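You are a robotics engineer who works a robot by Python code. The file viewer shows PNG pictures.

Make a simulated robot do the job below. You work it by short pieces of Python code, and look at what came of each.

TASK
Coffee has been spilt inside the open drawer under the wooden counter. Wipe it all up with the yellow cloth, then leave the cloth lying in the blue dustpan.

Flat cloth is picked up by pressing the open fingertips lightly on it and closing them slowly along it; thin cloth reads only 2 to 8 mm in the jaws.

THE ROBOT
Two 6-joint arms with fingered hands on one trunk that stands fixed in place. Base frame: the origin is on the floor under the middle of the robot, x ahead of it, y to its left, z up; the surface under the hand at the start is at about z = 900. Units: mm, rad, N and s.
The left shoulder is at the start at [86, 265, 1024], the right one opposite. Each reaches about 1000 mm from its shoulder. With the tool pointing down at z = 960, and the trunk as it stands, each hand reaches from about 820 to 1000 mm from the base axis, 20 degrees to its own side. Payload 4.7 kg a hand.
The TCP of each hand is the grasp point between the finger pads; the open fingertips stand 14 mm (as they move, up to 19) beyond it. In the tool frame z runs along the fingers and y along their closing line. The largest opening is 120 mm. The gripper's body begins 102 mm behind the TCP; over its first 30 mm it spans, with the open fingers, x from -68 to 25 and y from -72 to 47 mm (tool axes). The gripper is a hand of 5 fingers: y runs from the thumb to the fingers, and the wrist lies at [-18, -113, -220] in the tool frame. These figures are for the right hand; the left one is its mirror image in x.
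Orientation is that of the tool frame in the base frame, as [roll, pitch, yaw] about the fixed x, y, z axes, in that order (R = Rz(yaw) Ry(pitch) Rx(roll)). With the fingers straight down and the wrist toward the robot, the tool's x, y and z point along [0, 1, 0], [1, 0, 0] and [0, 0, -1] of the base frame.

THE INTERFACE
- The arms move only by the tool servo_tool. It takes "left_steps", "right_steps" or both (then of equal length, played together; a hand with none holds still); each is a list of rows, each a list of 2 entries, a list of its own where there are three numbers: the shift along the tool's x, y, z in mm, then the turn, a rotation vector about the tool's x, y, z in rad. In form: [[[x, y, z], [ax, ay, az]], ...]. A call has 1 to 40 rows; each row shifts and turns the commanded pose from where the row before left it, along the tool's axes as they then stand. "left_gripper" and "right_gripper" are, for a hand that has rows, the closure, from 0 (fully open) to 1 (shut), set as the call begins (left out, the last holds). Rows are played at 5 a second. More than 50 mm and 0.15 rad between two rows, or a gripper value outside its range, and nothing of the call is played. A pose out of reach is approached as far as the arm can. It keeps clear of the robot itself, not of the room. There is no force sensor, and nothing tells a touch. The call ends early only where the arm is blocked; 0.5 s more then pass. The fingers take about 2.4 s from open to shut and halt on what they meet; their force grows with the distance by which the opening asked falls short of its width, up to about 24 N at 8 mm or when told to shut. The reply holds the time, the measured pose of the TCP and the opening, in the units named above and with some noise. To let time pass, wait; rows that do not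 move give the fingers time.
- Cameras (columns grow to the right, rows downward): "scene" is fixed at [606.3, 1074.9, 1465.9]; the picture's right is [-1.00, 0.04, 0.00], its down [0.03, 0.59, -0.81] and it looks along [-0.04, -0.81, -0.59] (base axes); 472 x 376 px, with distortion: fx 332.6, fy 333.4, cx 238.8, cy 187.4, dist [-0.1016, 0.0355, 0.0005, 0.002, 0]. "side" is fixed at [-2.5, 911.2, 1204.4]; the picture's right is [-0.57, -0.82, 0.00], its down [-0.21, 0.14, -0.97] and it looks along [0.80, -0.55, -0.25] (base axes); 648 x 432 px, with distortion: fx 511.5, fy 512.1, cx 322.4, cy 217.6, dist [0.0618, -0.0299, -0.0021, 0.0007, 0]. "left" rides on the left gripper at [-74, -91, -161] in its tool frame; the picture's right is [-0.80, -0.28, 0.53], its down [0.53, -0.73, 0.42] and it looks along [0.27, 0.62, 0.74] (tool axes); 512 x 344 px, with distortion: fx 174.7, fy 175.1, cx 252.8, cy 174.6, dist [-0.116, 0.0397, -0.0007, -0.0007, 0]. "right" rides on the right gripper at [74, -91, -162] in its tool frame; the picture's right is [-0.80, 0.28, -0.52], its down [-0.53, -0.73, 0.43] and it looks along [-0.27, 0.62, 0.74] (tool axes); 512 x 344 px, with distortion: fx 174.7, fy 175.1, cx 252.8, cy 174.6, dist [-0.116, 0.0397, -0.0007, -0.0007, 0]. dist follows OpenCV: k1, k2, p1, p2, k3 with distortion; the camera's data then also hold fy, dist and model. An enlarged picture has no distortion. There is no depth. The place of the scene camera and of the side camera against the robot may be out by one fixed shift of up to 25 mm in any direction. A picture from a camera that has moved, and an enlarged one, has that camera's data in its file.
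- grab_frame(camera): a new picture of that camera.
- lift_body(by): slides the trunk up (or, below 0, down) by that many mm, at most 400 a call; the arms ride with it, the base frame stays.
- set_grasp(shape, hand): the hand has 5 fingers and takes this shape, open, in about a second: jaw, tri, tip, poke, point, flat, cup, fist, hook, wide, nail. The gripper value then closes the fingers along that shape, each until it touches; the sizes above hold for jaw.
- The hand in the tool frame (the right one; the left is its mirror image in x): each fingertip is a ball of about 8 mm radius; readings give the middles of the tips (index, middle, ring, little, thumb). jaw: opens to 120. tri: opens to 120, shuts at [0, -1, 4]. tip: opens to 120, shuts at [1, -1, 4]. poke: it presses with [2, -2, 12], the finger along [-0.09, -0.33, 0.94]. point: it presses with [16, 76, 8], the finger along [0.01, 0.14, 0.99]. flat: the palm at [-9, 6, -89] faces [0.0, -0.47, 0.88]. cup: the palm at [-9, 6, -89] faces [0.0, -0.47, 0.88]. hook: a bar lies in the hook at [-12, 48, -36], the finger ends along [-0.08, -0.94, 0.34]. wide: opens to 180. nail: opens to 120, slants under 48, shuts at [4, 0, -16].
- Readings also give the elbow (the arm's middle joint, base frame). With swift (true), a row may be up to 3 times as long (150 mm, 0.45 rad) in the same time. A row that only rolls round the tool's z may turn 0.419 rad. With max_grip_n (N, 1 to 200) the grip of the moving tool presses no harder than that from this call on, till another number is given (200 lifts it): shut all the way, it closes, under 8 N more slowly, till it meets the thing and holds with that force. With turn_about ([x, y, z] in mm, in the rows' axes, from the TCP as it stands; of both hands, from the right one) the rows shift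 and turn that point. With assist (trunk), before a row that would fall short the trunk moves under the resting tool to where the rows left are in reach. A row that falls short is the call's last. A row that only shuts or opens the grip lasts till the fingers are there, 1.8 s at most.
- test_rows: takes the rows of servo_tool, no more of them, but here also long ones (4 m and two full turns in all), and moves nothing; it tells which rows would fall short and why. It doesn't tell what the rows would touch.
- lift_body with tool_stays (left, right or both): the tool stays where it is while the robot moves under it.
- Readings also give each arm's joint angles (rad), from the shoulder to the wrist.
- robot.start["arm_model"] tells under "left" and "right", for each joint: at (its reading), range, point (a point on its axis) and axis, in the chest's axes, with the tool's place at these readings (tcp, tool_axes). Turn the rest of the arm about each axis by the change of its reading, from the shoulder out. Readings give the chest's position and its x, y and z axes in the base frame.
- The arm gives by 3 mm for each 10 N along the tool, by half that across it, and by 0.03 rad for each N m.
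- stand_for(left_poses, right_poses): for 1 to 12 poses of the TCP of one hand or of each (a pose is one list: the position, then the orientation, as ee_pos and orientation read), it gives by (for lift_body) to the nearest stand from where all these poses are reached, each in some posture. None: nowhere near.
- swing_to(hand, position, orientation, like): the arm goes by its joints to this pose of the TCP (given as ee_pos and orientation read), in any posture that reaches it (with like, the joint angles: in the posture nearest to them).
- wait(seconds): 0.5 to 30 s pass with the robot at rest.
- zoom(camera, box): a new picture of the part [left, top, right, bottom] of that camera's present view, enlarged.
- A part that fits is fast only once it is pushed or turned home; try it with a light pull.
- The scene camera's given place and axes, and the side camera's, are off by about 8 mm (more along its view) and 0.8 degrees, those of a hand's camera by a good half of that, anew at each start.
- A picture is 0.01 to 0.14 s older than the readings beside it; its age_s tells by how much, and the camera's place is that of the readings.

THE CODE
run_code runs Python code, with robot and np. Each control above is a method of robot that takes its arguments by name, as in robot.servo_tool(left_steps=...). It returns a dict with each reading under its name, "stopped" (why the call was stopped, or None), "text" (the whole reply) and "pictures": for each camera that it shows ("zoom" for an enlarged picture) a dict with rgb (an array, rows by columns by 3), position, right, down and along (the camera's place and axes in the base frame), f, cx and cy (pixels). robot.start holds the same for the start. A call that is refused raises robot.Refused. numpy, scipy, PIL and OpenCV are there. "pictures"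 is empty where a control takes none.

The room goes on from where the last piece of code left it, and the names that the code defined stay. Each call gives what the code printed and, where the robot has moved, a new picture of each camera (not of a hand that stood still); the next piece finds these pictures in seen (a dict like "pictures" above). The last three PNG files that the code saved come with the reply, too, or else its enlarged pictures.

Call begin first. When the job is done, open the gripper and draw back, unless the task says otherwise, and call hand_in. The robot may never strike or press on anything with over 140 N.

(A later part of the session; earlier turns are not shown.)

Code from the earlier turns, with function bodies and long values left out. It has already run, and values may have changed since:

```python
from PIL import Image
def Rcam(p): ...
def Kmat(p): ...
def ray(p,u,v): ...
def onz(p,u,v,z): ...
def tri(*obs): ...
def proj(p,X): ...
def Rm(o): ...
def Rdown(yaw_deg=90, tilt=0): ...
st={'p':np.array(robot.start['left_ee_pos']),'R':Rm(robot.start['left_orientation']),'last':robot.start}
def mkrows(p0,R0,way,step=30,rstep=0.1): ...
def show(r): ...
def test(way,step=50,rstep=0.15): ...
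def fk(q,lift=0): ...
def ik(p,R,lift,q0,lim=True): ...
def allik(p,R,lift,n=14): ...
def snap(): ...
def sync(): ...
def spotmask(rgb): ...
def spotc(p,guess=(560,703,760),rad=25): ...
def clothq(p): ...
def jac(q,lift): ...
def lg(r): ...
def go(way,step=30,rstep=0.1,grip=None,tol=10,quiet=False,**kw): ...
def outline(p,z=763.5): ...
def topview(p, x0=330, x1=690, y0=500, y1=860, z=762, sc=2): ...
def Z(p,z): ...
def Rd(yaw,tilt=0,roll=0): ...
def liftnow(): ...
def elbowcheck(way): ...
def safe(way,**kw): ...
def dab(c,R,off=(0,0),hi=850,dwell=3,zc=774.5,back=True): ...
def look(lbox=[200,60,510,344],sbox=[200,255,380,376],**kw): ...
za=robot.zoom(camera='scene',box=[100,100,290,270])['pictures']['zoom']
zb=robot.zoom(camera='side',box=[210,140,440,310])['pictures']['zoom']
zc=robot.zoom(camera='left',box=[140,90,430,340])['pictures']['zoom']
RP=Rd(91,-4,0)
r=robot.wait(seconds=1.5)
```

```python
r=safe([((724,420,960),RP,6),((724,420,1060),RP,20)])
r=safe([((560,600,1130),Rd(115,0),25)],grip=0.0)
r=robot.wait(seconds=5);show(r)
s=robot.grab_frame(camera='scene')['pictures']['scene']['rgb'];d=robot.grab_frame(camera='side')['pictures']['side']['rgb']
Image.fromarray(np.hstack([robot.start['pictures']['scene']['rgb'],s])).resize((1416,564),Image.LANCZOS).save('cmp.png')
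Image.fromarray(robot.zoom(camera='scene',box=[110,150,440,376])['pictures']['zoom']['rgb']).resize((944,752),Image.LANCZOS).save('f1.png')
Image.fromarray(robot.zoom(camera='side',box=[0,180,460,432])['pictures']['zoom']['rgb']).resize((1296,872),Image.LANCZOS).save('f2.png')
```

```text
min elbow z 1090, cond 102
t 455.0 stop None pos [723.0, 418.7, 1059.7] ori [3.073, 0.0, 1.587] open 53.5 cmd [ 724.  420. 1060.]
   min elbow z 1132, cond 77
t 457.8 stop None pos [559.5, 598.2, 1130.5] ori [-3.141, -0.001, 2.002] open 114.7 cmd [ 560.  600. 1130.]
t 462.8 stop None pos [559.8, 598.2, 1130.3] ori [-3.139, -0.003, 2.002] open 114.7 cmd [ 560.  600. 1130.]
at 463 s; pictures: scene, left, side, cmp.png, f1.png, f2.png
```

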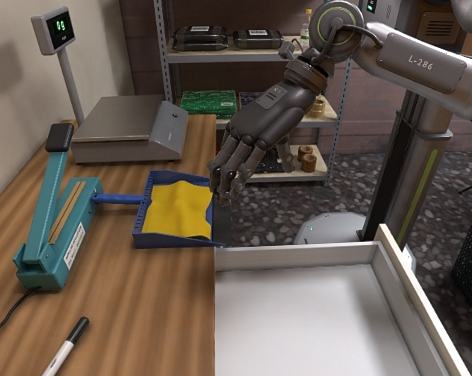

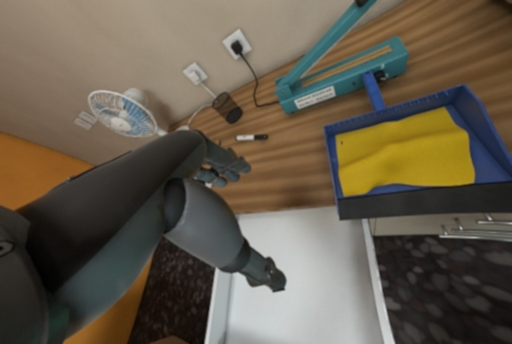

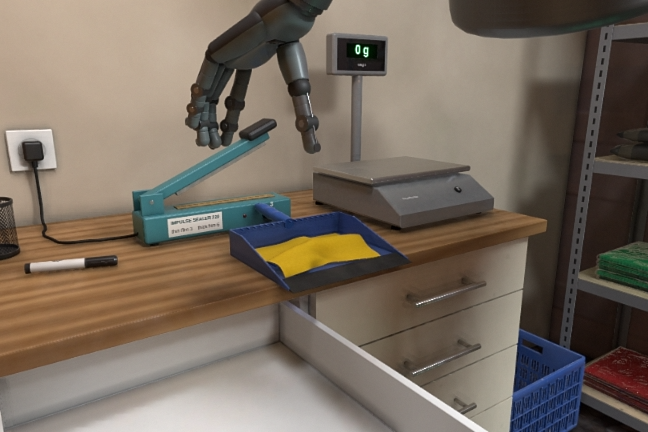

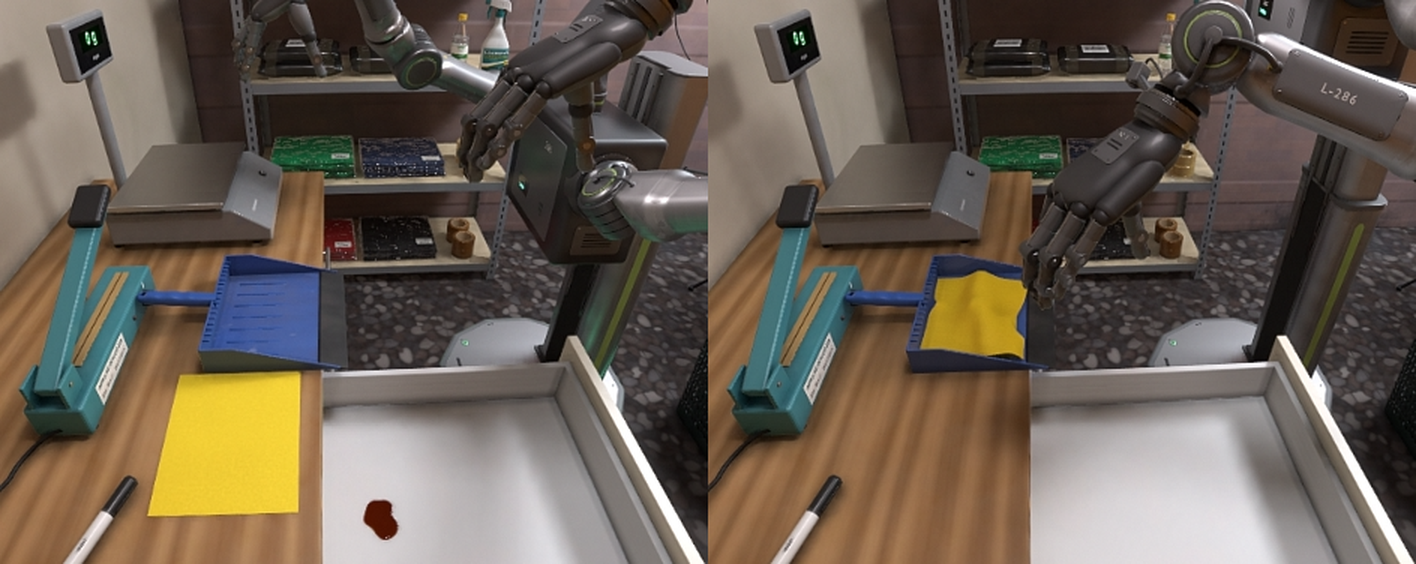

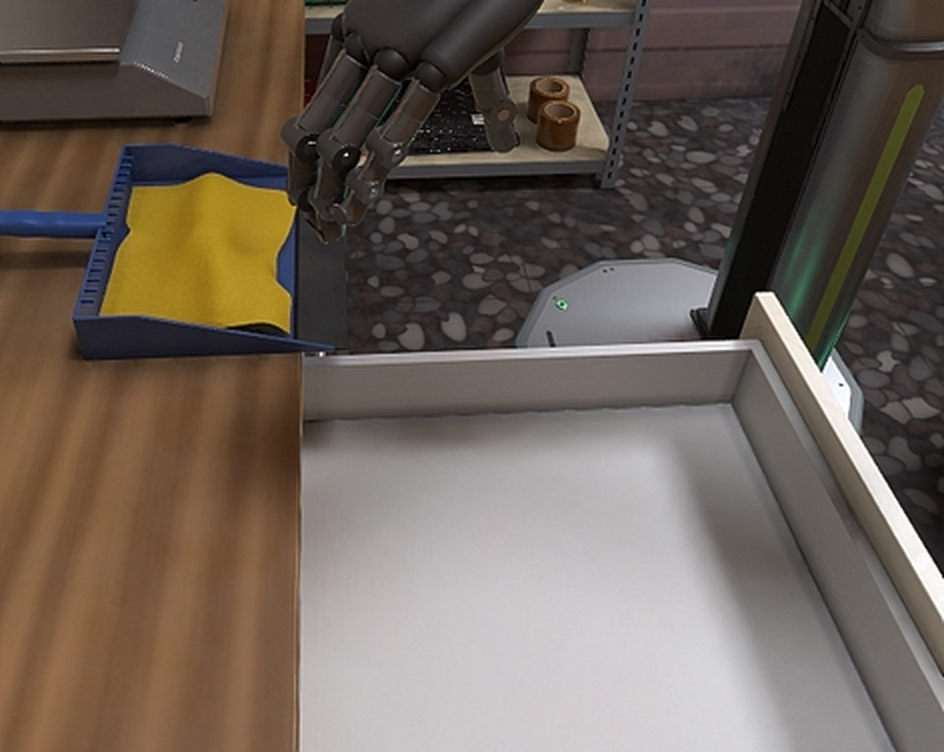

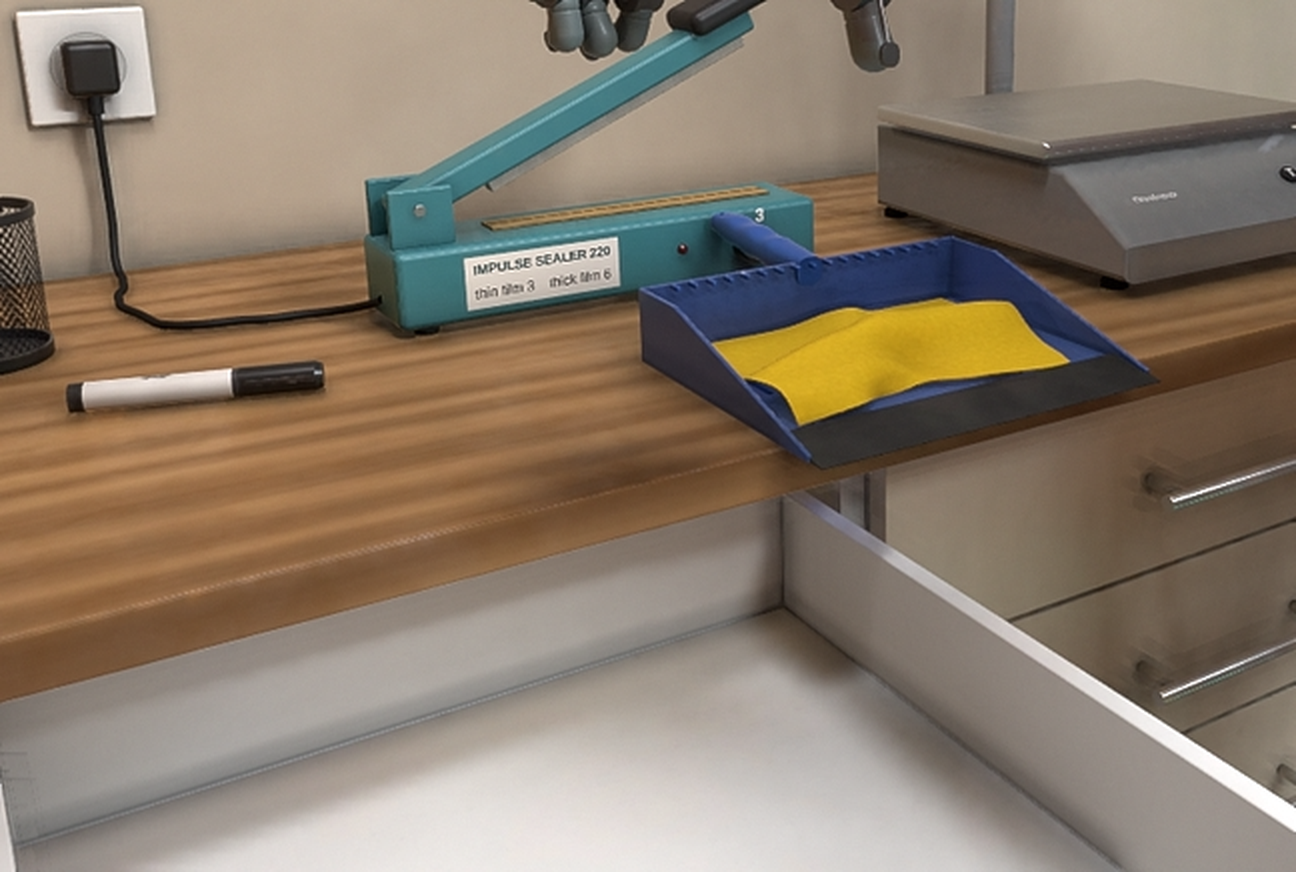

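Request:
hand_in()

```text
Handed in.
```

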